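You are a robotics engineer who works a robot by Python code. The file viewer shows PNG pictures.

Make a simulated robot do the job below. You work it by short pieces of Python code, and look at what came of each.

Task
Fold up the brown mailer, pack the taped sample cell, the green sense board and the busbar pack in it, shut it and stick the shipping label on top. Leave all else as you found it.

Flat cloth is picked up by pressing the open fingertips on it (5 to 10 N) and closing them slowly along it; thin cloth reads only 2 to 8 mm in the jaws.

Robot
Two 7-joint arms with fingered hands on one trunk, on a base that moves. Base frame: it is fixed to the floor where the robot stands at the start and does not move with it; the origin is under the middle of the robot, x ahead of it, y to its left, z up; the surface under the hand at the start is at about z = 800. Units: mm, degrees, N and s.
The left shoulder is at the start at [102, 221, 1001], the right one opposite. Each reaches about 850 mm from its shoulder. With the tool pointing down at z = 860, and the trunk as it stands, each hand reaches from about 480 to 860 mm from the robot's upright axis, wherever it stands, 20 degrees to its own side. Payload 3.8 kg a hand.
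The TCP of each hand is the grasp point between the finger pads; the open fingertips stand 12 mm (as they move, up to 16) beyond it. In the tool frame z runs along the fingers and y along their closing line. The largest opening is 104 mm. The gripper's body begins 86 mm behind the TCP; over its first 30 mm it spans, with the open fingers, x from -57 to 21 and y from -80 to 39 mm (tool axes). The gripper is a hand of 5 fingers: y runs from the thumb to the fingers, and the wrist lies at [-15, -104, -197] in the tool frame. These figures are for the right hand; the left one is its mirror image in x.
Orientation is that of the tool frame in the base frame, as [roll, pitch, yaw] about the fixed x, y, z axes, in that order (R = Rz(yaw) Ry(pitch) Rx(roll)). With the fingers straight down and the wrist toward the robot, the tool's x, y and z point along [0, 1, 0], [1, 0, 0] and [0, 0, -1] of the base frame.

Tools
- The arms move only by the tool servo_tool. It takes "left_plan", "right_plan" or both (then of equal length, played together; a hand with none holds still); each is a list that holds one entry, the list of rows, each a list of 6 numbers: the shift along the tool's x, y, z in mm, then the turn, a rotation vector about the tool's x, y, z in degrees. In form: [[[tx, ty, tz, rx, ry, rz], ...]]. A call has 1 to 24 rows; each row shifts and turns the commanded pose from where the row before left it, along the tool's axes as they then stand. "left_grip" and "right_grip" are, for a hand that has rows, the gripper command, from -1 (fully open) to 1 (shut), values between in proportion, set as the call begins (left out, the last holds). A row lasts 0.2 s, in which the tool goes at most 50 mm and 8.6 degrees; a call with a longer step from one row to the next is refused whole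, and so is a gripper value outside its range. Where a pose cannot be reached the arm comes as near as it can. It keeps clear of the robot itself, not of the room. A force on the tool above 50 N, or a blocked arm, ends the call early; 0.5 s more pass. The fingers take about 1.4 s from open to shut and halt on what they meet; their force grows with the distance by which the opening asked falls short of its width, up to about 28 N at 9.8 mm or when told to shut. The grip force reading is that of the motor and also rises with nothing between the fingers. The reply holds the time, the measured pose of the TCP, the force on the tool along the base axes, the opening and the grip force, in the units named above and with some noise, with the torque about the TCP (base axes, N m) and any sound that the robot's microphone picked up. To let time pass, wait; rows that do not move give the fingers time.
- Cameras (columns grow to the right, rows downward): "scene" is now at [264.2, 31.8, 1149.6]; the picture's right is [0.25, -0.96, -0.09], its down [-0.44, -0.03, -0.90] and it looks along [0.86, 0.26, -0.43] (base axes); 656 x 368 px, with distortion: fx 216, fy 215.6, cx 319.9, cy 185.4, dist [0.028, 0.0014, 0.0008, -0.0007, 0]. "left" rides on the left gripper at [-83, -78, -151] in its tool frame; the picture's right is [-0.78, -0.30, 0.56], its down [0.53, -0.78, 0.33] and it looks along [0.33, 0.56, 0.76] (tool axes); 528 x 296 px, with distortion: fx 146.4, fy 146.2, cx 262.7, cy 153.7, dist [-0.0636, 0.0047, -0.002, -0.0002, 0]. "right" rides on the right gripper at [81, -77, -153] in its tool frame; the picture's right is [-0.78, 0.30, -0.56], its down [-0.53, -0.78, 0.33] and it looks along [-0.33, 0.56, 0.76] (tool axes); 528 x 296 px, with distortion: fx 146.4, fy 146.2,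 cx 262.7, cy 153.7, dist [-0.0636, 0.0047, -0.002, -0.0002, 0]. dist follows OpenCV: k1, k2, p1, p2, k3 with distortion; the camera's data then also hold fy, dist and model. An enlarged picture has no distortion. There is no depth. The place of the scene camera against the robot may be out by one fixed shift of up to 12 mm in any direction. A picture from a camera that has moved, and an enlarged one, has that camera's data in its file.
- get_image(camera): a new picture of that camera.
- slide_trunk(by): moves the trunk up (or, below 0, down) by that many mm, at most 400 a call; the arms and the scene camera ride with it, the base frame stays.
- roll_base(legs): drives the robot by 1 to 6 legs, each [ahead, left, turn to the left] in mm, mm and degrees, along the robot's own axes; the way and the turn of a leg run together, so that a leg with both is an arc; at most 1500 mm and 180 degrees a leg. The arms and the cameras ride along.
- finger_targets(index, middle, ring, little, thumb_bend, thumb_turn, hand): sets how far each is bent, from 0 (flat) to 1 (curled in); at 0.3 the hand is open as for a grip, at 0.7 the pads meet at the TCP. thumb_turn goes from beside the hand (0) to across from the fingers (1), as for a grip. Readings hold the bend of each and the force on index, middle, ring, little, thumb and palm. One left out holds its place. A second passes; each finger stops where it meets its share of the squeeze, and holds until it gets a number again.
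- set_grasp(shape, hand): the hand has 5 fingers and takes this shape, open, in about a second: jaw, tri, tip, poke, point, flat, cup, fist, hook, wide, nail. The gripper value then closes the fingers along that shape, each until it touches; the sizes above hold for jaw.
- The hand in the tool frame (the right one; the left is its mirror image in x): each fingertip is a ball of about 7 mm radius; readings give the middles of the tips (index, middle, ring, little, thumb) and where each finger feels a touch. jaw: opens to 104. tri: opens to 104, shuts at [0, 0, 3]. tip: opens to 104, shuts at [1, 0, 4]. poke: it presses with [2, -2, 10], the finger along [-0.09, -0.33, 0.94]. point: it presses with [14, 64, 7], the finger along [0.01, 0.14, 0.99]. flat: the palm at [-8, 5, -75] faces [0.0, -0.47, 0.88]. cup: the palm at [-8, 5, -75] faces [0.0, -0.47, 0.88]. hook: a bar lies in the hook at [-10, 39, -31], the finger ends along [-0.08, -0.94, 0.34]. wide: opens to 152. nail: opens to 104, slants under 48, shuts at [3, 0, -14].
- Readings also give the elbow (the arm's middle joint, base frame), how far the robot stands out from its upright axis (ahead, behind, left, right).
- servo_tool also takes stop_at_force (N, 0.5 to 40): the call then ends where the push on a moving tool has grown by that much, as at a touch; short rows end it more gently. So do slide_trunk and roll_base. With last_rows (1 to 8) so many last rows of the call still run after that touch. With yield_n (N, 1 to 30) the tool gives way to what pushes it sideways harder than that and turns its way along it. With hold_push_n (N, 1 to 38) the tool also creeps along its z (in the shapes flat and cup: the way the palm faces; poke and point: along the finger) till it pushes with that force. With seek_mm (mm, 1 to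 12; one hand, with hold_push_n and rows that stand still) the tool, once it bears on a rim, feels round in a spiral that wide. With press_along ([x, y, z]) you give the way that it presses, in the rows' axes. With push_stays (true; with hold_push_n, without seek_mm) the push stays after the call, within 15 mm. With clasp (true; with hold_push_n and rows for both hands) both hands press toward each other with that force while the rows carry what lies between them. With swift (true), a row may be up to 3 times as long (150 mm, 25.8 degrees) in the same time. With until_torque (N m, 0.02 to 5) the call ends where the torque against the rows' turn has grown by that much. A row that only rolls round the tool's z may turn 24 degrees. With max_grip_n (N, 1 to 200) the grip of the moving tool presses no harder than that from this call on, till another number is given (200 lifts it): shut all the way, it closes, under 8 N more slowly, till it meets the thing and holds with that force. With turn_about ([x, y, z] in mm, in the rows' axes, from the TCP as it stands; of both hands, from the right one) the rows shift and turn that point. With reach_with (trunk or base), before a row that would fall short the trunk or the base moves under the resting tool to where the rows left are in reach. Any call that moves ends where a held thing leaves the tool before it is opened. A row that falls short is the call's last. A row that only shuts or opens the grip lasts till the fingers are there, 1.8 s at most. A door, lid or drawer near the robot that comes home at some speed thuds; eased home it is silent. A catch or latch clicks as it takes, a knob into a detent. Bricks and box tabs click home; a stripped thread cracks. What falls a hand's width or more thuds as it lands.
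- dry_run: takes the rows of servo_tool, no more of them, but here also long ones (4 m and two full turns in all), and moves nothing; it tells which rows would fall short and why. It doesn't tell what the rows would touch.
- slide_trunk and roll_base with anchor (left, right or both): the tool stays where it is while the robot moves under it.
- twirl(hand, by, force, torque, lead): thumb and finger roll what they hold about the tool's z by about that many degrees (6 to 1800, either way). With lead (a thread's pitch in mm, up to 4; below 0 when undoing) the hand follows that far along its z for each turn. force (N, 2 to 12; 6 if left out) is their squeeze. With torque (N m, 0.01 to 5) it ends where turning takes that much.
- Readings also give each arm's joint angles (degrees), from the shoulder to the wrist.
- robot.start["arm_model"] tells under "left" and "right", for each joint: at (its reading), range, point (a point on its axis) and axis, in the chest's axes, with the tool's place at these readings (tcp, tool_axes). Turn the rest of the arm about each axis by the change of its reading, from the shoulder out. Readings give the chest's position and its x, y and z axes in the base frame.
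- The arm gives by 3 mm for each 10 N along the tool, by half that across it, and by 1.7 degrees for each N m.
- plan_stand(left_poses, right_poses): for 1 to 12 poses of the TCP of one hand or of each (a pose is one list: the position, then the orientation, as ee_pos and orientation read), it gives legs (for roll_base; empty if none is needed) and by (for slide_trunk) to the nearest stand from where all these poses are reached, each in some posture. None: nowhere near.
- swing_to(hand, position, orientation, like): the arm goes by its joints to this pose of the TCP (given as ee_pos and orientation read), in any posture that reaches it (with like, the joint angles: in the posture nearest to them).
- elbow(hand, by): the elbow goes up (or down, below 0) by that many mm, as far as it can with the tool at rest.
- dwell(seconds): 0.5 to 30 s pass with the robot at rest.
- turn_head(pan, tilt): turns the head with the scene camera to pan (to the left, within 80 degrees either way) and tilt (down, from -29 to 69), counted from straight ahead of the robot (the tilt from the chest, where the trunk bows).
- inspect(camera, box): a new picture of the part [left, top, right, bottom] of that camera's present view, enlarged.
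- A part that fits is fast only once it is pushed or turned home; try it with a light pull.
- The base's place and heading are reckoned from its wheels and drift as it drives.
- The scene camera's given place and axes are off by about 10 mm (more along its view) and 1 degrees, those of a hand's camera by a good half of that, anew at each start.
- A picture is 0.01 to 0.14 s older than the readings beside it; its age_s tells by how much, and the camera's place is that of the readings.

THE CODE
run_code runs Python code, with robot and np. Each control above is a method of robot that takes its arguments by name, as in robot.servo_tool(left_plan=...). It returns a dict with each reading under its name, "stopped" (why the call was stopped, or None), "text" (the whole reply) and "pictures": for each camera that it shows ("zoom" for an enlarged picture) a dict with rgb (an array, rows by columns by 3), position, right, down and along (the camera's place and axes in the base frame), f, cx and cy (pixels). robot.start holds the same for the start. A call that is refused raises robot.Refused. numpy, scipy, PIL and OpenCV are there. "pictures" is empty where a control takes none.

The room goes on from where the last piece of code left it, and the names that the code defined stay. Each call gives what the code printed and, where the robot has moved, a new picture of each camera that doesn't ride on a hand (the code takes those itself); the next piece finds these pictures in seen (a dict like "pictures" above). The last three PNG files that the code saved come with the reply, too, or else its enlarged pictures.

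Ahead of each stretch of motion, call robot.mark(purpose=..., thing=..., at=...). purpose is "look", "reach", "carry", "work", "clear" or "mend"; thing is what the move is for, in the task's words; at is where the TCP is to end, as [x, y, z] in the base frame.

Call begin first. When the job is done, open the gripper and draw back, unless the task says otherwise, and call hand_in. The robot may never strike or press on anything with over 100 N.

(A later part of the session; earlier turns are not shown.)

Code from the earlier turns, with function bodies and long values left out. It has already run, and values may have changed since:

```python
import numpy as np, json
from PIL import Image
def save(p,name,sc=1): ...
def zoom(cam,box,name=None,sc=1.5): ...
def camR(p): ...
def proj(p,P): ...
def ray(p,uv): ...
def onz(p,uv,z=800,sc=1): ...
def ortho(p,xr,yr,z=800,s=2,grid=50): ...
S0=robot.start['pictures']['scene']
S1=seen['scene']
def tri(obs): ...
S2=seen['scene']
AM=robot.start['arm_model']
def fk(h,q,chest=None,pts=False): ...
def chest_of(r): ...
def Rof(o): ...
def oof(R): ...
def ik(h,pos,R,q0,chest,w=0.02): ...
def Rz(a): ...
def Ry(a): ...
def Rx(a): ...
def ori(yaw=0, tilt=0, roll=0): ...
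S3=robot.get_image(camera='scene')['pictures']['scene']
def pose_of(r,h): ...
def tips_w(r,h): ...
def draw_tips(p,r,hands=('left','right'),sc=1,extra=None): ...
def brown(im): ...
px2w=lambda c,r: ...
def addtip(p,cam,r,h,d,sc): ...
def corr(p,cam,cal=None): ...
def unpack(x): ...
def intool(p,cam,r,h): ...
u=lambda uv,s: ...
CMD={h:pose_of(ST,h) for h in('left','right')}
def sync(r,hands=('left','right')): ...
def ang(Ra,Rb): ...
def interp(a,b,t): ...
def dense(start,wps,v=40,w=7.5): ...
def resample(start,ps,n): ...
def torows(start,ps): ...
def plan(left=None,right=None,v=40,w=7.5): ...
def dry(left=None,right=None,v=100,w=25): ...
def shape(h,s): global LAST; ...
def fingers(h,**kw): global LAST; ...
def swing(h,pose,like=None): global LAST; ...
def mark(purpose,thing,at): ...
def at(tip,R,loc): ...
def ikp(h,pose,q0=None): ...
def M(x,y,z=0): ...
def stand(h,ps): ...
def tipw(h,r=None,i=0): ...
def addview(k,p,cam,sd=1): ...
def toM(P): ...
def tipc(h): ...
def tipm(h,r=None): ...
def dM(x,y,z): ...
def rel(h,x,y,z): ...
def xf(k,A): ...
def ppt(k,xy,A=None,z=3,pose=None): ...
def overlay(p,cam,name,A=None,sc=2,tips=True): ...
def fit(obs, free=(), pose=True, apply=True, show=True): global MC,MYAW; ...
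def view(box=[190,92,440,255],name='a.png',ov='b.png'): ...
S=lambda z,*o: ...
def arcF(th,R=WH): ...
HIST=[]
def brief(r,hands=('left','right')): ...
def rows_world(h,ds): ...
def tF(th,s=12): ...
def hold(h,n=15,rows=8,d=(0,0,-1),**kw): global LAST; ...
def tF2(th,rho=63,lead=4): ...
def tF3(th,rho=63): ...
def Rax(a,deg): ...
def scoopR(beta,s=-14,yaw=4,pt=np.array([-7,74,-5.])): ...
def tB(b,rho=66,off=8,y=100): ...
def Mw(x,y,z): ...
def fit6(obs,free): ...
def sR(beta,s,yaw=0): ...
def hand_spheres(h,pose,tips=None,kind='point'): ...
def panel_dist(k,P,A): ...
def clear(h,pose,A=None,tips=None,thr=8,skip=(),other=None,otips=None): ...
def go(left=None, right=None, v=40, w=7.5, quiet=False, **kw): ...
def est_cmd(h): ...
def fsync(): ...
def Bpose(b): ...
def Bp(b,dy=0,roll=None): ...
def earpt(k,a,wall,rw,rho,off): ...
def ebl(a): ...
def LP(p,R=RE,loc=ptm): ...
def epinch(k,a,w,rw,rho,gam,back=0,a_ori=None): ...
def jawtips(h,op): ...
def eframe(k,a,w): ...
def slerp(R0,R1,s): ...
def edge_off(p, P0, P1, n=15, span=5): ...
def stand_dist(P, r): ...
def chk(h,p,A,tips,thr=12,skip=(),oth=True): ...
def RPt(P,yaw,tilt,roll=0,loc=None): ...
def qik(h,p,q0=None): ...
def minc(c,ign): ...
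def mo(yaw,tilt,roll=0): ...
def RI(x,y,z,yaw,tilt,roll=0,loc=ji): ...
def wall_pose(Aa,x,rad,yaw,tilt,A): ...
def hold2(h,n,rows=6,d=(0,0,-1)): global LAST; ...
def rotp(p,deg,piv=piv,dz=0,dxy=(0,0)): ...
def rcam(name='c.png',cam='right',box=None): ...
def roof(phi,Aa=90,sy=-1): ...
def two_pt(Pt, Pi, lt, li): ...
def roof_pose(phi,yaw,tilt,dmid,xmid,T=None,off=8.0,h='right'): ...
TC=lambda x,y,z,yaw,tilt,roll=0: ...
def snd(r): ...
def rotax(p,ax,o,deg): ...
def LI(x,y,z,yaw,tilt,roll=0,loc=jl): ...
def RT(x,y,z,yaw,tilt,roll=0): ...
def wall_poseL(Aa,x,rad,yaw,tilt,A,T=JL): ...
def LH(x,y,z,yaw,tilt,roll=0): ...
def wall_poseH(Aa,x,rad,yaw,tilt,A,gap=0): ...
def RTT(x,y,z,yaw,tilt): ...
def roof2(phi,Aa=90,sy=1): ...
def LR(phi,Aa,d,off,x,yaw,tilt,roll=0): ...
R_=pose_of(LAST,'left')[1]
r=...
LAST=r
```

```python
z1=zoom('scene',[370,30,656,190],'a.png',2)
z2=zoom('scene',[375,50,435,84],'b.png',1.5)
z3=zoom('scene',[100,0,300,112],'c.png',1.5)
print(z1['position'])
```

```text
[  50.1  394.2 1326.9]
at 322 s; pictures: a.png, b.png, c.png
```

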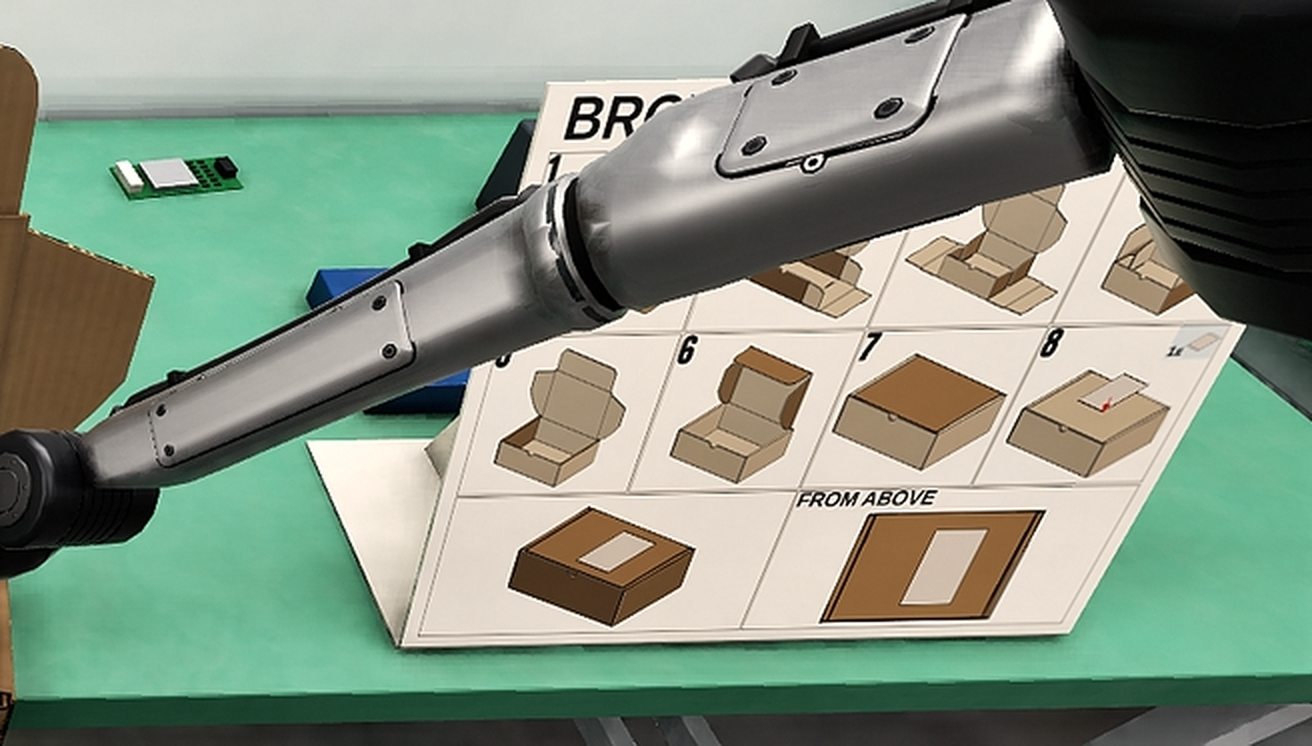

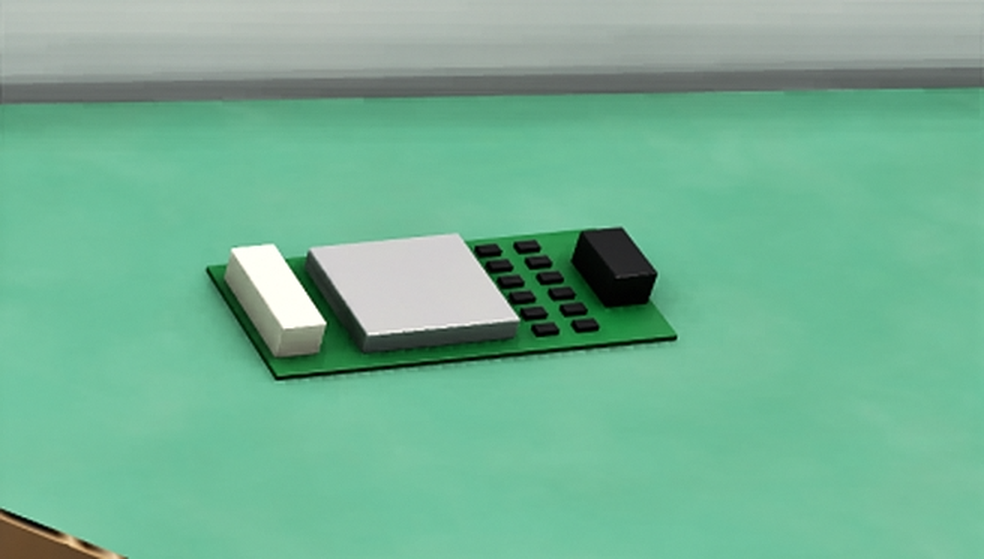

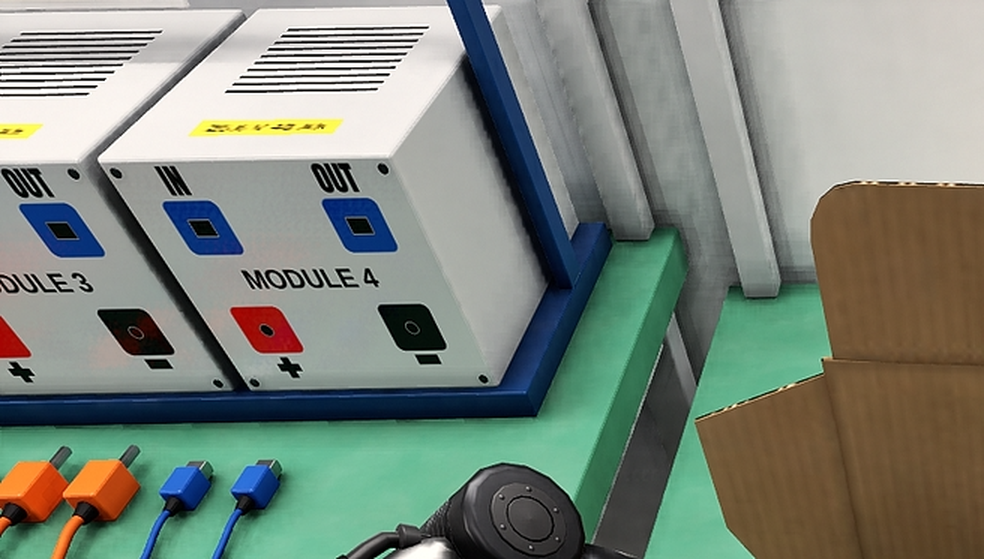

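```python
q3=corr(z3,'scene');print('module base corner',onz(q3,(535,415),847,1.5),'plug',onz(q3,(255,500),850,1.5))
q2=corr(z2,'scene');BC=np.array([onz(q2,uv,801,1.5) for uv in [(207,267),(276,377),(677,337)]]);print(BC, np.linalg.norm(BC[1]-BC[0]),np.linalg.norm(BC[2]-BC[1]))
ZBRD0=z2
def chest_at(bx,by,hd,t):
    # t=0: start height, t=1: present height (+200)
    x=63.5+(-15-63.5)*t;zc=1013.7+215*t;pit=18.9+(3.7-18.9)*t
    return np.array([bx,by,0])+Rz(hd)@np.array([x,0,zc]),Rz(hd)@Ry(pit)
def armchk(h,pose,ch,q0,pr=True):
    q,e,a=ik(h,pose[0],pose[1],np.array(q0,float),ch);P=fk(h,q,ch,True)[2]
    pts=np.vstack([np.linspace(P[1],P[3],8),np.linspace(P[3],P[5],8)])
    sd=stand_dist(pts,50)
    if pr: print(h,np.round(pose[0]),'q',np.round(q),'err',round(e,1),round(a,1),'elb',np.round(P[3]),'wr',np.round(P[5]),'stand',round(sd))
    return q,e,sd
qr=LAST['right_joint angles']
for t in (1,0.5,0):
    ch=chest_at(184,370,0,t);print('t',t)
    for nm,ps in [('cell-90',(np.array([760,-92,812.]),ori(-90,0))),('cell0',(np.array([760,-92,812.]),ori(0,0))),('brd',(np.array([1005,25,815.]),ori(0,0))),('brd20',(np.array([1005,25,815.]),ori(0,20))),('box-90',(np.array([670,380,815.]),ori(-90,0))),('box0',(np.array([670,380,815.]),ori(0,0))),('box90',(np.array([670,380,815.]),ori(90,0)))]:
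        print(nm,end=' ');armchk('right',ps,ch,qr)
```

```text
module base corner [819.7 782.2 847. ] plug [715.  944.5 850. ]
[[1026.9   84.4  801. ]
 [ 973.1   75.7  801. ]
 [ 991.3  -32.3  801. ]] 54.44431298182179 109.507261711908
t 1
cell-90 right [760. -92. 812.] q [  92.   28. -146.   46.   93.  -61.  116.] err 0.0 0.0 elb [ 473.   26. 1194.] wr [ 745.   12. 1009.] stand -30
cell0 right [760. -92. 812.] q [  99.   51. -146.   63.  133.  -11.  -12.] err 0.0 0.0 elb [ 405.  -69. 1220.] wr [ 656. -107. 1009.] stand -74
brd right [1005.   25.  815.] q [  78.   14. -138.   11.  143.  -16.   -8.] err 82.2 13.4 elb [ 480.   98. 1126.] wr [ 784.   41. 1013.] stand 9
brd20 right [1005.   25.  815.] q [  71.   16. -105.   11.  133.   -3.  -29.] err 65.7 6.1 elb [ 472.   96. 1109.] wr [768.  37. 977.] stand 5
box-90 right [670. 380. 815.] q [ 46. -21. -38.  43. 163. 113. -54.] err 0.0 0.0 elb [ 406.  272. 1047.] wr [ 655.  484. 1012.] stand 263
box0 right [670. 380. 815.] q [  98.   19. -146.   96.  163.   32.  -18.] err 26.9 28.8 elb [ 490.   67. 1221.] wr [563. 244. 953.] stand 121
box90 right [670. 380. 815.] q [  92.   17. -127.   72.  147.  -32.  -73.] err 0.0 0.0 elb [ 493.   84. 1199.] wr [ 685.  276. 1012.] stand 126
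t 0.5
cell-90 right [760. -92. 812.] q [ 123.   43. -146.   76.   83.  -73.  122.] err 0.0 0.0 elb [ 465.  -39. 1174.] wr [ 745.   12. 1009.] stand -35
cell0 right [760. -92. 812.] q [ 131.   70. -146.   86.   92.  -27.   16.] err 0.0 0.0 elb [ 358. -121. 1149.] wr [ 656. -107. 1009.] stand -73
brd right [1005.   25.  815.] q [  95.   16. -133.   11.  140.  -33.  -11.] err 31.0 7.2 elb [ 530.   90. 1062.] wr [ 848.   25. 1004.] stand 7
brd20 right [1005.   25.  815.] q [  91.   17. -134.   11.  162.  -17.  -31.] err 2.6 0.4 elb [ 525.   84. 1044.] wr [836.  12. 964.] stand -4
box-90 right [670. 380. 815.] q [ 128.  -22. -145.   72.  130.  -81.  155.] err 0.0 0.0 elb [ 495.  274. 1209.] wr [ 655.  484. 1012.] stand 288
box0 right [670. 380. 815.] q [ 119.   30. -146.  118.  163.   39.  -23.] err 34.1 34.8 elb [ 502.   15. 1171.] wr [554. 227. 924.] stand 73
box90 right [670. 380. 815.] q [ 119.   25. -129.   94.  144.  -31.  -59.] err 0.0 0.0 elb [ 515.   48. 1178.] wr [ 685.  276. 1012.] stand 93
t 0
cell-90 right [760. -92. 812.] q [ 150.   53. -146.   90.   80.  -87.  118.] err 0.0 0.0 elb [ 443.  -75. 1106.] wr [ 745.   12. 1009.] stand -64
cell0 right [760. -92. 812.] q [ 139.   87. -120.   98.   83.  -54.   14.] err 0.0 0.0 elb [ 328. -141. 1009.] wr [ 656. -107. 1009.] stand -79
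brd right [1005.   25.  815.] q [ 114.   17. -137.   11.  142.  -50.  -12.] err 4.1 1.2 elb [ 571.   84. 1006.] wr [ 893.   12. 1010.] stand 8
brd20 right [1005.   25.  815.] q [ 131.   34. -146.   57.  107.  -12.   27.] err 0.0 0.0 elb [ 528.    1. 1072.] wr [839.  10. 965.] stand -54
box-90 right [670. 380. 815.] q [ 159.  -22. -142.   84.  145.  -83.  149.] err 0.0 0.0 elb [ 472.  275. 1189.] wr [ 655.  484. 1012.] stand 237
box0 right [670. 380. 815.] q [ 169.    1. -137.  122.   88.  -39.  111.] err 0.0 0.0 elb [ 450.  162. 1244.] wr [ 566.  365. 1012.] stand 233
box90 right [670. 380. 815.] q [ 143.   30. -127.  106.  144.  -36.  -48.] err 0.0 0.0 elb [ 514.   22. 1134.] wr [ 685.  276. 1012.] stand 59
at 322 s; pictures: none, as the robot has not moved
```

```python
for nm in ('S0','S1','S2','S3','S4','Z4','Z4a','Z4b','ZL4','ZR4','zh2','R2','L2','R4','L4','zl1','zr1','zr2'):
    p=globals()[nm]
    try: print(nm,p['rgb'].shape,np.round(p['position']),np.round(p['along'],2),round(p['f']))
    except Exception as e: print(nm,type(p))
def montage(ps,name,w=656,cols=2):
    ims=[Image.fromarray(p['rgb']).resize((w,int(w*p['rgb'].shape[0]/p['rgb'].shape[1]))) for p in ps];hh=max(i.height for i in ims)
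    o=Image.new('RGB',(w*cols,hh*((len(ims)+cols-1)//cols)))
    for k,i in enumerate(ims): o.paste(i,((k%cols)*w,(k//cols)*hh))
    o.save(name)
montage([S0,S1,S2,S3],'a.png')
sc=corr(seen['scene'],'scene') if 'scene' in seen else corr(robot.get_image(camera='scene')['pictures']['scene'],'scene')
for uv in [(500,245),(520,247),(640,200),(255,252),(275,252),(85,258)]: print(uv,onz(sc,uv,0))
```

```text
S0 (368, 656, 3) [ 264.   32. 1150.] [ 0.9  0.3 -0.4] 216
S1 (368, 656, 3) [ 255.  -50. 1142.] [ 0.8 -0.4 -0.5] 216
S2 (368, 656, 3) [ 142.  -50. 1400.] [ 0.9 -0.4 -0.3] 216
S3 (368, 656, 3) [ 117.   36. 1331.] [ 0.6  0.2 -0.8] 216
S4 (368, 656, 3) [ 304.  395. 1324.] [ 0.6  0.  -0.8] 216
Z4 (373, 656, 3) [ 304.  395. 1324.] [ 0.6  0.  -0.8] 495
Z4a (373, 656, 3) [ 304.  395. 1324.] [ 0.6  0.  -0.8] 806
Z4b (373, 656, 3) [ 304.  395. 1324.] [ 0.6  0.  -0.8] 806
ZL4 (296, 528, 3) [ 667.  510. 1401.] [ 0.6  0.3 -0.8] 173
ZR4 (296, 528, 3) [ 636.  262. 1435.] [ 0.6 -0.3 -0.8] 184
zh2 (373, 656, 3) [ 142.  -50. 1400.] [ 0.9 -0.4 -0.3] 440
R2 (296, 528, 3) [ 452. -131. 1433.] [ 0.6 -0.3 -0.8] 146
L2 (296, 528, 3) [ 482.  118. 1400.] [ 0.6  0.3 -0.8] 146
R4 (296, 528, 3) [ 636.  262. 1435.] [ 0.6 -0.3 -0.8] 146
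L4 (296, 528, 3) [ 667.  510. 1401.] [ 0.6  0.3 -0.8] 146
zl1 (296, 528, 3) [ 667.  510. 1401.] [ 0.6  0.3 -0.8] 861
zr1 (296, 528, 3) [ 636.  262. 1435.] [ 0.6 -0.3 -0.8] 858
zr2 (296, 528, 3) [ 636.  262. 1435.] [ 0.6 -0.3 -0.8] 803
(500, 245) [ 498.8 -700.3    0. ]
(520, 247) [ 488.3 -809.7    0. ]
(640, 200) [  814.5 -1711.9     0. ]
(255, 252) [450.9 775.2   0. ]
(275, 252) [450.2 654.9   0. ]
(85, 258) [ 429.7 1748.2    0. ]
at 322 s; pictures: a.png
```

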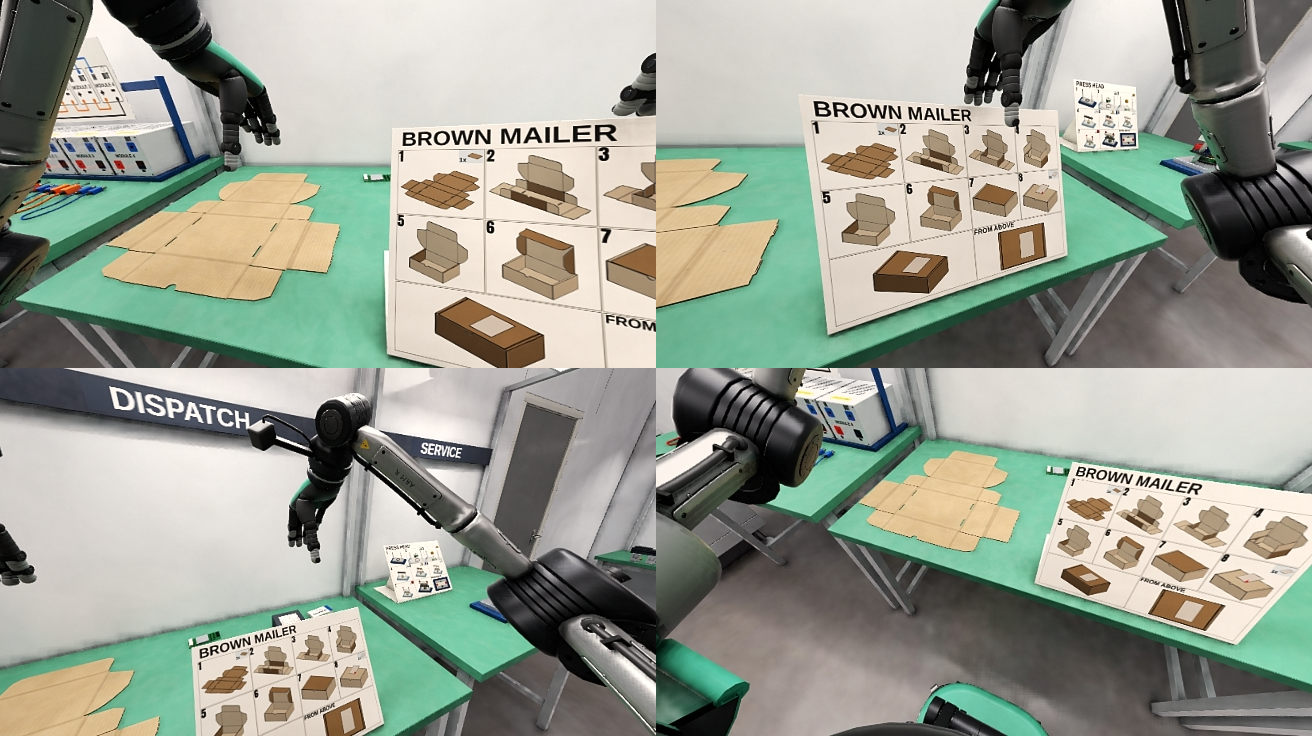

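```python
est_cmd('right');est_cmd('left')
pr_,Rr_=pose_of(LAST,'right');pl_,Rl_=pose_of(LAST,'left')
wr=[(pr_+dM(-8,0,30),Rr_),(pr_+dM(-25,-10,125),mo(45,13)),(np.array([370,120,1130.]),ori(10,25)),(np.array([330,-100,1245.]),ori(-25,30))]
q=None
for p in wr: q=ikp('right',p,q); print(chk('right',p,{},LAST['right_fingertips']))
dry(right=wr)
print(CMD['left'][0]-pl_, CMD['right'][0]-pr_)
```

```text
right [467. 369. 850.] q [ 108.   18. -146.   91.  160.   10.  -43.] err 0.0 0.0 elb [ 238.   95. 1272.] wr [ 383.  261. 1027.]
{}
right [449. 361. 946.] q [ 121.   28. -146.  106.  163.   12.  -44.] err 3.9 4.5 elb [ 205.   50. 1328.] wr [ 356.  238. 1104.]
{}
right [ 370.  120. 1130.] q [ 13. 146. -20. 142. 163.  16. -27.] err 0.9 0.7 elb [ -54.    3. 1465.] wr [ 197.   71. 1263.]
{}
right [ 330. -100. 1245.] q [ 40. 146. -48. 126. 163.   3. -30.] err 23.0 12.9 elb [-164.   -7. 1423.] wr [ 141.  -90. 1330.]
{}
right hand would fall short: row 2, 3, 4, 5, 6, 7, 8, 9 (row 2: joint 3, 5 at its end (1 is at the shoulder); short by 62.0 mm and 5.0 degrees; another posture of the arm reaches the last pose; with reach_with the robot looks for a place from which the rows are in reach)
right fingertips at the last pose, as now bent (base frame): [[335.0, -89.0, 1253.0], [328.0, -102.0, 1255.0], [320.0, -116.0, 1259.0], [313.0, -125.0, 1268.0], [297.0, -76.0, 1223.0]]
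[  0.3   0.  -10.6] [-0.2 -0.5 -9.6]
at 322 s; pictures: scene
```

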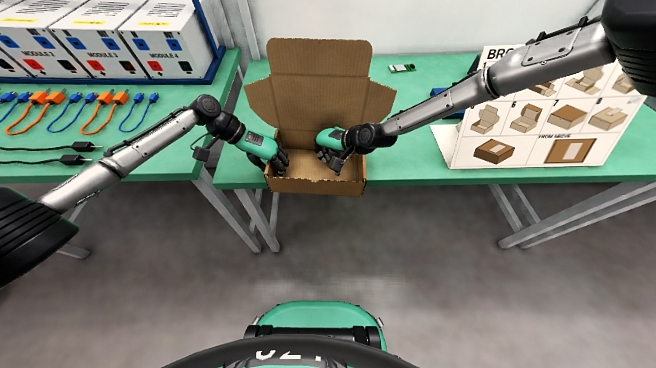

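```python
ch=chest_of(LAST);qr=np.array(LAST['right_joint angles'])
for yaw,tl in [(50,11),(60,5),(50,0),(40,0),(60,0),(35,-5)]:
    p=(pr_+dM(-20,-10,125),mo(yaw,tl));print(yaw,tl,end=' ');ikp('right',p)
def allik(h,pose,ch,n=40,seed=0,margin=6):
    rs=np.random.RandomState(seed);lo,hi=np.array(AM[h]['range']).T;out=[]
    for k in range(n):
        q,e,a=ik(h,pose[0],pose[1],rs.uniform(lo+10,hi-10),ch,w=0.01)
        if e<1 and a<0.5 and (q>lo+margin).all() and (q<hi-margin).all(): out.append(q)
    return out
park=(np.array([330,-100,1245.]),ori(-25,30))
for q in sorted(allik('right',park,ch),key=lambda q:np.abs(q-qr).max()): print(np.round(q),np.round(fk('right',q,ch,True)[2][3]))
```

```text
50 11 right [454. 360. 946.] q [ 122.   26. -146.  103.  163.    5.  -45.] err 2.3 2.5 elb [ 207.   59. 1333.] wr [ 373.  240. 1114.]
60 5 right [454. 360. 946.] q [ 121.   24. -143.   97.  146.   -9.  -33.] err 0.0 0.0 elb [ 212.   70. 1334.] wr [ 399.  251. 1133.]
50 0 right [454. 360. 946.] q [ 125.   18. -146.   98.  111.  -11.   16.] err 0.0 0.0 elb [ 212.   97. 1353.] wr [ 393.  274. 1143.]
40 0 right [454. 360. 946.] q [ 121.   23. -139.  100.   76.  -21.   53.] err 0.0 0.0 elb [ 214.   76. 1335.] wr [ 379.  286. 1143.]
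60 0 right [454. 360. 946.] q [ 123.   19. -145.   94.  147.  -14.  -30.] err 0.0 0.0 elb [ 215.   92. 1345.] wr [ 409.  265. 1143.]
35 -5 right [454. 360. 946.] q [ 127.   13. -146.   98.   94.  -19.   49.] err 0.0 0.0 elb [ 213.  122. 1364.] wr [ 388.  302. 1151.]
[ 76. 121. -50. 130.  65. -52.  52.] [-163.  -86. 1285.]
[ 71. 124. -47. 130.  66. -49.  54.] [-168.  -80. 1301.]
[ 54. 135. -40. 130.  68. -36.  62.] [-177.  -44. 1368.]
[ 51. 137. -39. 130.  69. -33.  64.] [-177.  -36. 1381.]
[  23.   45.   40.  131.   35. -100.   13.] [  43.  -47. 1053.]
[  22.   46.   40.  131.   36. -100.   14.] [  39.  -50. 1055.]
[ 72.  -8.  48. 130. 157. 108. 130.] [ 238.  190. 1137.]
[  5.  57.  48. 131.  45. -91.  25.] [ -20.  -83. 1087.]
[ -5.  61.  55. 131.  49. -87.  29.] [ -44.  -93. 1106.]
[-10.  63.  58. 131.  50. -85.  30.] [ -53.  -97. 1114.]
[-23.  66.  67. 131.  53. -80.  34.] [ -75. -103. 1136.]
[-26.  66.  70. 131.  54. -79.  35.] [ -80. -104. 1141.]
[-31.  67.  74. 131.  54. -78.  36.] [ -87. -105. 1149.]
[  58.  132.  -41.  130. -112.   40. -121.] [-176.  -56. 1349.]
[  73.  123.  -49.  130. -114.   50. -127.] [-166.  -83. 1294.]
[   9.   55.   46.  130. -137.   93. -157.] [  -8.  -77. 1079.]
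at 322 s; pictures: none, as the robot has not moved
```

```python
def fkq(h,q,ch=None):
    ch=ch or chest_of(LAST);p,R,P=fk(h,np.array(q,float),ch,True);return (p,R),P
def swingchk(h,q0,q1,n=9,tips=None,A={}):
    for t in np.linspace(0,1,n):
        q=np.array(q0)*(1-t)+np.array(q1)*t;ps,P=fkq(h,q)
        print(round(t,2),'tcp',np.round(ps[0]),'elb',np.round(P[3]),'wr',np.round(P[5]),chk(h,ps,A,tips or LAST[h+'_fingertips'],25))
for q in ([70,50,-30,90,90,-40,10],[80,50,-40,90,100,-40,0],[75,55,-40,85,100,-30,0],[80,60,-30,85,90,-40,10],[90,55,-50,85,100,-40,0]):
    ps,P=fkq('right',q);print(q,'tcp',np.round(ps[0]-[-62,394,0]),'ori',np.round(oof(ps[1])),'z',np.round(ps[1][:,2],2),'elb',np.round(P[3]-[-62,394,0]),'wr',np.round(P[5]-[-62,394,0]))
lift=[(pr_+dM(-8,0,30),mo(52,8)),(pr_+dM(-20,-10,115),mo(58,3))]
dry(right=lift)
ql=ikp('right',lift[-1])
swingchk('right',ql,[80,60,-30,85,90,-40,10])
```

```text
[70, 50, -30, 90, 90, -40, 10] tcp [ 619. -200. 1353.] ori [125. -25. 127.] z [ 0.5  0.7 -0.5] elb [ 212. -436. 1171.] wr [ 459. -354. 1373.]
[80, 50, -40, 90, 100, -40, 0] tcp [ 595. -148. 1377.] ori [126. -16. 135.] z [ 0.5  0.7 -0.6] elb [ 221. -433. 1202.] wr [ 457. -322. 1403.]
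[75, 55, -40, 85, 100, -30, 0] tcp [ 645. -237. 1353.] ori [121. -22. 125.] z [ 0.6  0.7 -0.5] elb [ 200. -450. 1190.] wr [ 473. -380. 1361.]
[80, 60, -30, 85, 90, -40, 10] tcp [ 602. -323. 1449.] ori [119. -20. 117.] z [ 0.7  0.6 -0.5] elb [ 180. -467. 1215.] wr [ 410. -437. 1448.]
[90, 55, -50, 85, 100, -40, 0] tcp [ 617. -204. 1388.] ori [129. -13. 127.] z [ 0.5  0.6 -0.6] elb [ 206. -448. 1234.] wr [ 456. -354. 1428.]
every row is in reach
right fingertips at the last pose, as now bent (base frame): [[448.0, 359.0, 940.0], [461.0, 351.0, 942.0], [474.0, 342.0, 946.0], [484.0, 337.0, 955.0], [423.0, 317.0, 931.0]]
right [454. 360. 936.] q [ 122.   20. -146.   96.  145.   -8.  -28.] err 0.0 0.0 elb [ 216.   86. 1339.] wr [ 399.  259. 1127.]
0.0 tcp [454. 360. 935.] elb [ 216.   86. 1339.] wr [ 399.  259. 1127.] {}
0.12 tcp [454. 424. 989.] elb [ 217.   67. 1317.] wr [ 404.  287. 1159.] {}
0.25 tcp [ 465.  456. 1058.] elb [ 215.   47. 1296.] wr [ 412.  294. 1202.] {}
0.38 tcp [ 486.  457. 1135.] elb [ 208.   27. 1277.] wr [ 421.  277. 1251.] {}
0.5 tcp [ 512.  425. 1212.] elb [ 198.    6. 1259.] wr [ 428.  238. 1301.] {}
0.62 tcp [ 537.  365. 1284.] elb [ 183.  -15. 1244.] wr [ 428.  181. 1346.] {}
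0.75 tcp [ 555.  281. 1347.] elb [ 165.  -35. 1231.] wr [ 416.  110. 1386.] {}
0.88 tcp [ 557.  181. 1402.] elb [ 143.  -55. 1221.] wr [ 390.   33. 1420.] {}
1.0 tcp [ 540.   71. 1449.] elb [ 118.  -73. 1215.] wr [ 348.  -43. 1448.] {}
at 322 s; pictures: scene
```

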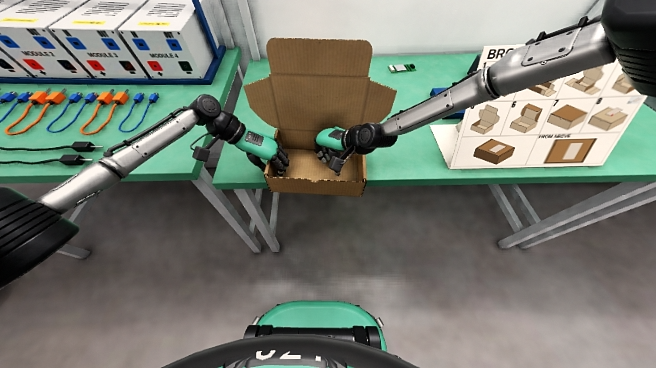

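```python
for q in ([55,75,-45,80,90,-40,10],[50,80,-40,80,90,-50,10],[50,78,-40,85,80,-55,0],[45,80,-35,85,80,-60,0],[45,80,-35,85,70,-70,0]):
    ps,P=fkq('right',q);print(q,'tcp',np.round(ps[0]-[-62,394,0]),'ori',np.round(oof(ps[1])),'z',np.round(ps[1][:,2],2),'y',np.round(ps[1][:,1],2),'elb',np.round(P[3]-[-62,394,0]),'wr',np.round(P[5]-[-62,394,0]))
lift=[(pr_+dM(-8,0,30),mo(52,8)),(pr_+dM(-20,-10,110),mo(58,3)),(np.array([420,250,985.]),ori(50,3)),(np.array([400,120,1020.]),ori(35,3))]
dry(right=lift)
q=None
for p in lift: q=ikp('right',p,q)
QPARK=[45,80,-35,85,80,-60,0]
swingchk('right',q,QPARK)
```

```text
[55, 75, -45, 80, 90, -40, 10] tcp [ 597. -473. 1065.] ori [163. -19.  85.] z [ 0.3  0.3 -0.9] y [ 0.9 -0.2  0.3] elb [ 107. -497. 1184.] wr [ 434. -525. 1210.]
[50, 80, -40, 80, 90, -50, 10] tcp [ 546. -519. 1050.] ori [173. -15.  80.] z [ 0.2  0.2 -1. ] y [ 1.  -0.2  0.1] elb [  85. -505. 1195.] wr [ 409. -556. 1223.]
[50, 78, -40, 85, 80, -55, 0] tcp [ 538. -502. 1030.] ori [176.   1.  92.] z [ 0.1 -0.  -1. ] y [1.  0.  0.1] elb [  92. -502. 1189.] wr [ 419. -518. 1220.]
[45, 80, -35, 85, 80, -60, 0] tcp [ 510. -524. 1024.] ori [-179.    2.   90.] z [-0. -0. -1.] y [ 1.  0. -0.] elb [  82. -505. 1192.] wr [ 408. -532. 1223.]
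[45, 80, -35, 85, 70, -70, 0] tcp [ 474. -562. 1011.] ori [-169.   12.   89.] z [-0.2 -0.2 -1. ] y [ 1.  -0.1 -0.2] elb [  82. -505. 1192.] wr [ 408. -532. 1223.]
every row is in reach
right fingertips at the last pose, as now bent (base frame): [[397.0, 122.0, 1028.0], [406.0, 110.0, 1030.0], [415.0, 97.0, 1034.0], [423.0, 89.0, 1043.0], [359.0, 91.0, 1019.0]]
right [467. 369. 850.] q [ 108.   18. -146.   90.  156.    6.  -40.] err 0.0 0.0 elb [ 239.   98. 1273.] wr [ 391.  262. 1031.]
right [454. 360. 930.] q [ 121.   20. -146.   96.  145.   -8.  -28.] err 0.0 0.0 elb [ 217.   86. 1335.] wr [ 399.  259. 1122.]
right [420. 250. 985.] q [ 132.   47. -146.  111.  117.  -19.  -12.] err 0.0 0.0 elb [ 137.  -31. 1338.] wr [ 358.  153. 1177.]
right [ 400.  120. 1020.] q [ 143.   77. -146.  116.   98.  -39.   -3.] err 0.0 0.0 elb [  28. -108. 1271.] wr [ 315.   42. 1212.]
0.0 tcp [ 400.  120. 1020.] elb [  28. -108. 1271.] wr [ 315.   42. 1212.] {}
0.12 tcp [ 420.  106. 1025.] elb [  35. -107. 1261.] wr [ 330.   34. 1217.] {}
0.25 tcp [ 437.   88. 1029.] elb [  41. -107. 1250.] wr [ 342.   22. 1221.] {}
0.38 tcp [ 452.   65. 1033.] elb [  43. -107. 1238.] wr [ 352.    6. 1224.] {}
0.5 tcp [ 463.   36. 1034.] elb [  43. -107. 1227.] wr [ 359.  -15. 1226.] {}
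0.62 tcp [ 468.    1. 1033.] elb [  40. -108. 1216.] wr [ 363.  -41. 1226.] {}
0.75 tcp [ 468.  -39. 1031.] elb [  35. -109. 1207.] wr [ 362.  -70. 1225.] {}
0.88 tcp [ 461.  -83. 1028.] elb [  28. -110. 1199.] wr [ 356. -103. 1224.] {}
1.0 tcp [ 448. -130. 1024.] elb [  20. -111. 1192.] wr [ 346. -138. 1223.] {}
at 322 s; pictures: scene
```

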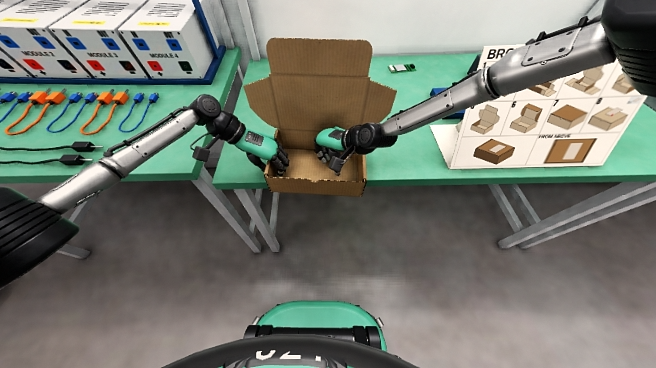

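```python
mark('clear','mailer',(420,250,985))
# left: unload the press and take a firm hold of the locked wall
r=go(left=[(pl_+[0,0,1.0],Rl_)],right=[(pr_+[0,0,4],Rr_)],v=6,left_grip=1,max_grip_n=200,retry=True)
r=go(right=lift[:3],v=40,retry=True)
print(r['left_contact_force'],r['left_width'],r['left_finger forces'],toM(r['left_ee_pos']))
QPARK=[72,74,-44,82,90,-45,5]
swingchk('right',r['right_joint angles'],QPARK)
```

```text
t 323.3 stopped: None
left pos [438.6, 525.6, 813.2] ori [178.7, 0.0, -4.3] F [0.6, -1.2, 4.1] T [-0.11, -0.02, -0.06] w 16.0 g 27.9 ff [16.6, 4.2, 2.5, 1.7, 19.9, 0.1]
right pos [474.0, 369.6, 824.4] ori [171.4, 0.0, 136.6] F [0.9, 0.1, 0.3] T [-0.04, -0.04, 0.02] w 34.2 g 0.0 ff [0.0, 0.1, 0.0, 0.1, 0.0, 0.1]
  lag left [-0.1  1.4 -0.9] 0.8 q [48.1, 33.6, -52.2, 70.9, 89.8, -72.4, -75.2] elb [157.7, 754.7, 1053.6] tip [-31.8  96.9  11.6] [-6.5, 22.4, 3.6] touch [[-7.1, 19.8, 4.4], [11.6, 18.4, 2.8], [27.2, 17.3, -0.2], [47.7, 18.4, -66.3], [-1.4, 9.0, -0.1]]
  lag right [-0.8  0.7 -0.1] 1.2 q [104.9, 15.3, -147.8, 86.8, 147.3, 9.4, -29.4] elb [246.6, 111.3, 1257.9] tip [53.  33.  31.3] [4.9, -5.9, -5.3] touch None
t 326.5 stopped: None
right pos [422.2, 251.7, 983.9] ori [178.0, -0.2, 140.4] F [0.1, -0.1, 0.2] T [0.0, 0.0, 0.0] w 34.2 g 0.1 ff [0.0, 0.0, 0.0, 0.1, 0.0, 0.0]
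  lag right [ 2.2  1.7 -1.1] 1.1 q [129.1, 49.7, -141.0, 110.6, 111.2, -23.5, -8.8] elb [142.5, -37.6, 1326.2] tip [  6.  -85.8 184. ] [4.9, -5.9, -5.3] touch None
  other left [-0.5, 1.2, 5.5] [-31.4  96.9  12.6]
[-0.5, 1.2, 5.5] 15.2 [20.0, 4.0, 2.3, 0.9, 21.6, 0.0] [-25.3 137.2  15.3]
0.0 tcp [421. 252. 985.] elb [ 140.  -39. 1324.] wr [ 362.  156. 1179.] {}
0.12 tcp [ 450.  268. 1017.] elb [ 142.  -46. 1302.] wr [ 379.  158. 1198.] {}
0.25 tcp [ 480.  266. 1052.] elb [ 140.  -55. 1280.] wr [ 393.  147. 1220.] {'tuck:f1': 24, 'tuck:t1': 24, 'tuck:f2': 13, 'tuck:t2': 13, 'tuck:f3': 18, 'tuck:t3': 18}
0.38 tcp [ 509.  247. 1088.] elb [ 133.  -63. 1261.] wr [ 405.  123. 1242.] {'tuck:f1': 24, 'tuck:t1': 24}
0.5 tcp [ 534.  210. 1122.] elb [ 124.  -71. 1244.] wr [ 412.   88. 1264.] {}
0.62 tcp [ 554.  157. 1153.] elb [ 111.  -80. 1230.] wr [ 412.   43. 1283.] {}
0.75 tcp [ 565.   93. 1181.] elb [  96.  -88. 1219.] wr [ 405.   -8. 1301.] {}
0.88 tcp [ 565.   20. 1206.] elb [  80.  -96. 1212.] wr [ 389.  -62. 1318.] {}
1.0 tcp [ 553.  -56. 1230.] elb [  62. -102. 1208.] wr [ 365. -115. 1336.] {}
at 326 s; pictures: scene
```

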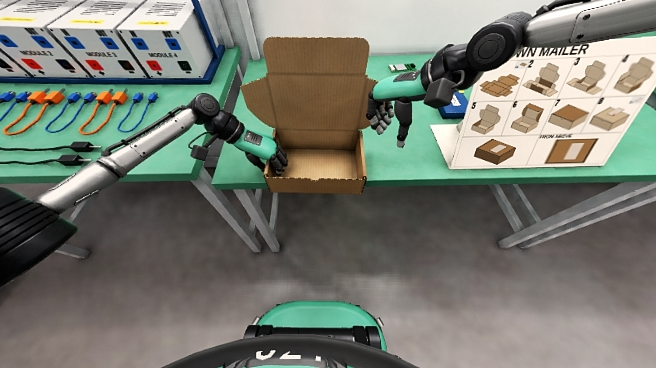

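```python
ps,P=fkq('right',QPARK)
mark('clear','mailer',ps[0])
r=go(left=[(CMD['left'][0]+[0,0,3.5],CMD['left'][1])],right=[(np.array([395,130,1040.]),ori(35,5))],v=45,retry=True)
swingchk('right',r['right_joint angles'],QPARK)
z=view([220,30,420,200],'a.png','b.png')
```

```text
t 328.1 stopped: None
left pos [438.4, 526.0, 817.8] ori [178.9, 0.1, -3.9] F [-0.3, -0.9, 0.0] T [0.0, 0.01, 0.03] w 15.1 g 28.2 ff [15.9, 4.0, 2.1, 0.4, 20.4, 0.0]
right pos [400.1, 132.4, 1043.4] ori [176.0, -0.1, 125.4] F [-0.4, 0.4, 0.9] T [0.02, 0.04, 0.02] w 34.2 g 0.0 ff [0.0, 0.1, 0.0, 0.0, 0.1, 0.0]
  lag left [-0.3  1.8  0.2] 0.9 q [48.0, 34.0, -52.2, 71.5, 89.6, -72.5, -74.4] elb [160.4, 756.1, 1056.9] tip [-31.8  97.2  16.1] [-6.5, 22.4, 3.6] touch [[-6.6, 19.8, 4.3], [10.3, 17.2, 2.5], [27.3, 17.1, 0.0], [47.9, 16.8, -64.7], [-1.6, 8.5, -0.4]]
  lag right [5.1 2.4 3.4] 1.1 q [129.7, 81.2, -127.1, 118.5, 94.4, -45.2, -0.6] elb [28.0, -113.3, 1255.1] tip [   4.1 -215.7  245.5] [4.9, -5.9, -5.3] touch None
0.0 tcp [ 401.  132. 1044.] elb [  28. -113. 1252.] wr [ 313.   51. 1233.] {}
0.12 tcp [ 432.  117. 1070.] elb [  35. -111. 1251.] wr [ 329.   38. 1252.] {}
0.25 tcp [ 461.  101. 1097.] elb [  42. -110. 1249.] wr [ 342.   24. 1271.] {}
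0.38 tcp [ 486.   83. 1125.] elb [  48. -108. 1246.] wr [ 353.    8. 1288.] {}
0.5 tcp [ 508.   64. 1152.] elb [  53. -107. 1241.] wr [ 362.  -10. 1304.] {}
0.62 tcp [ 526.   40. 1177.] elb [  58. -105. 1234.] wr [ 368.  -31. 1318.] {}
0.75 tcp [ 540.   13. 1199.] elb [  61. -104. 1227.] wr [ 371.  -56. 1328.] {}
0.88 tcp [ 550.  -19. 1217.] elb [  63. -104. 1219.] wr [ 371.  -84. 1335.] {}
1.0 tcp [ 555.  -56. 1231.] elb [  64. -103. 1210.] wr [ 367. -116. 1337.] {}
at 328 s; pictures: scene, a.png, b.png
```

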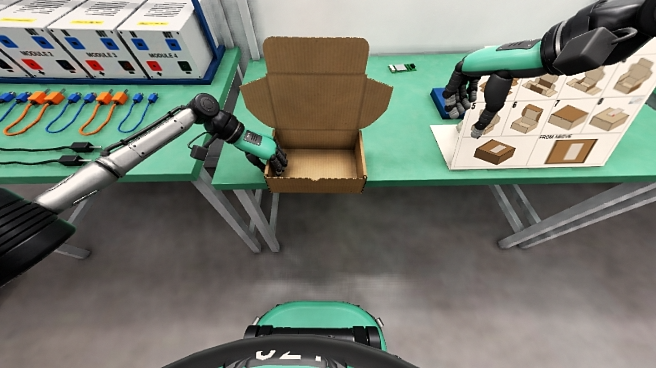

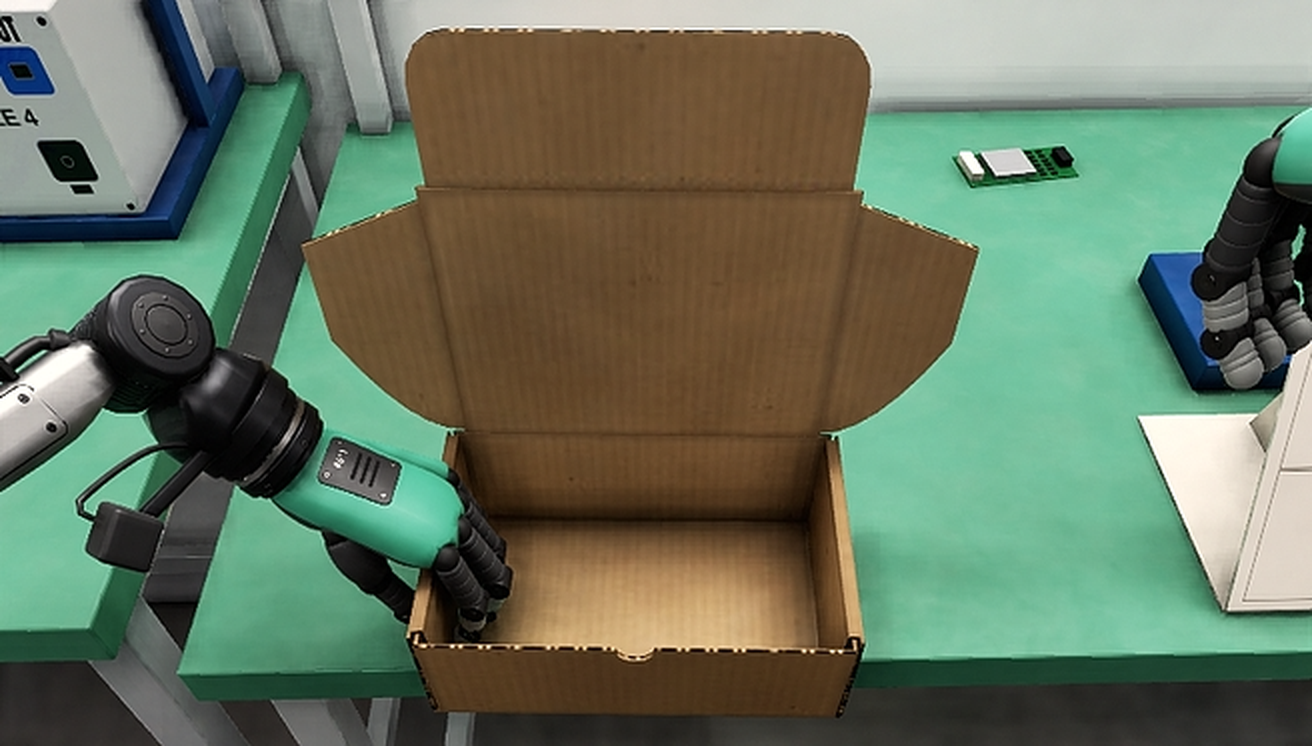

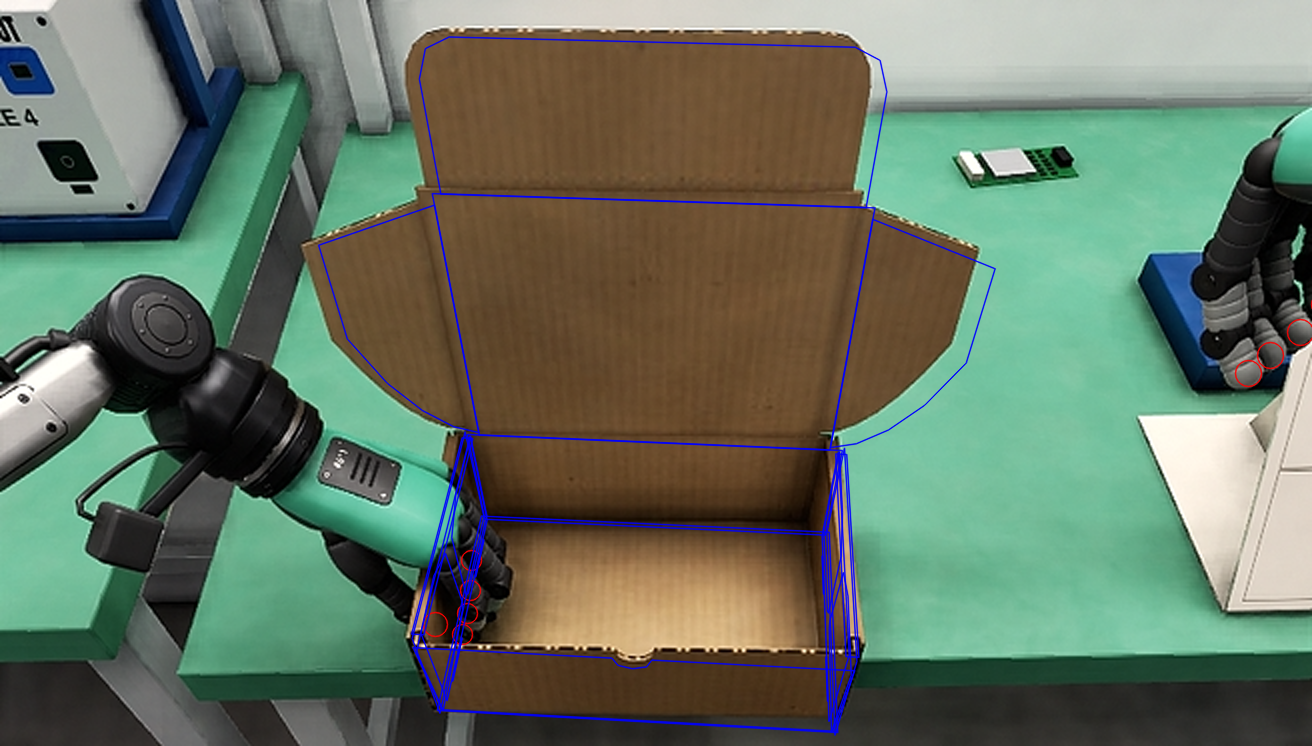

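```python
r=swing('right',ps,QPARK)
print(chk('right',(pose_of(LAST,'right')[0]+[245,0,0],pose_of(LAST,'right')[1]),{},LAST['right_fingertips']))
mark('carry','mailer',np.array(LAST['left_ee_pos'])+[245,0,0])
r=robot.roll_base(legs=[[245,0,0]]);LAST=r;HIST.append(r);sync(r);brief(r);print(r['robot x, y, heading'])
```

```text
t 331.1 stopped: None
right pos [552.8, -56.6, 1229.4] ori [148.3, -13.9, 95.5] F [0.1, 0.5, 0.3] T [0.0, -0.01, -0.03] w 34.2 g 0.1 ff [0.0, 0.0, 0.1, 0.0, 0.1, 0.1]
[69.5, 73.6, -40.7, 82.1, 89.4, -45.8, 4.8] [63.4, -102.5, 1203.6]
{}
t 334.1 stopped: None
left pos [684.0, 524.7, 815.0] ori [179.0, 0.2, -4.0] F [0.3, -0.4, -0.3] T [-0.03, 0.01, -0.02] w 15.3 g 28.0 ff [14.5, 3.6, 2.8, 0.8, 21.5, 0.0]
right pos [799.7, -58.8, 1230.4] ori [148.3, -13.9, 95.5] F [0.5, 0.3, 0.5] T [-0.03, -0.03, 0.03] w 34.2 g 0.0 ff [0.0, 0.2, 0.1, 0.1, 0.0, 0.0]
[184.0, 387.9, -0.6]
at 334 s; pictures: scene
```

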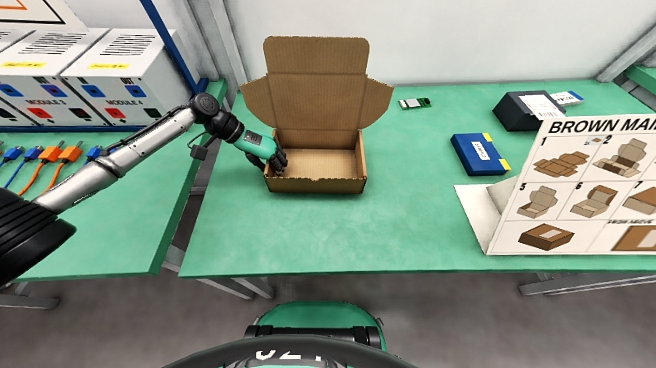

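```python
ZC1=zoom('scene',[435,125,535,182],'a.png',2)
ZD1=zoom('scene',[485,80,595,142],'b.png',2)
ZB1=zoom('scene',[385,87,445,121],None,2)
RC1=rcam('c.png','right')
print(RC1['position'],RC1['along'])
```

```text
[ 650.8  -15.6 1337.4] [ 0.9 -0.2 -0.4]
at 334 s; pictures: a.png, b.png, c.png
```

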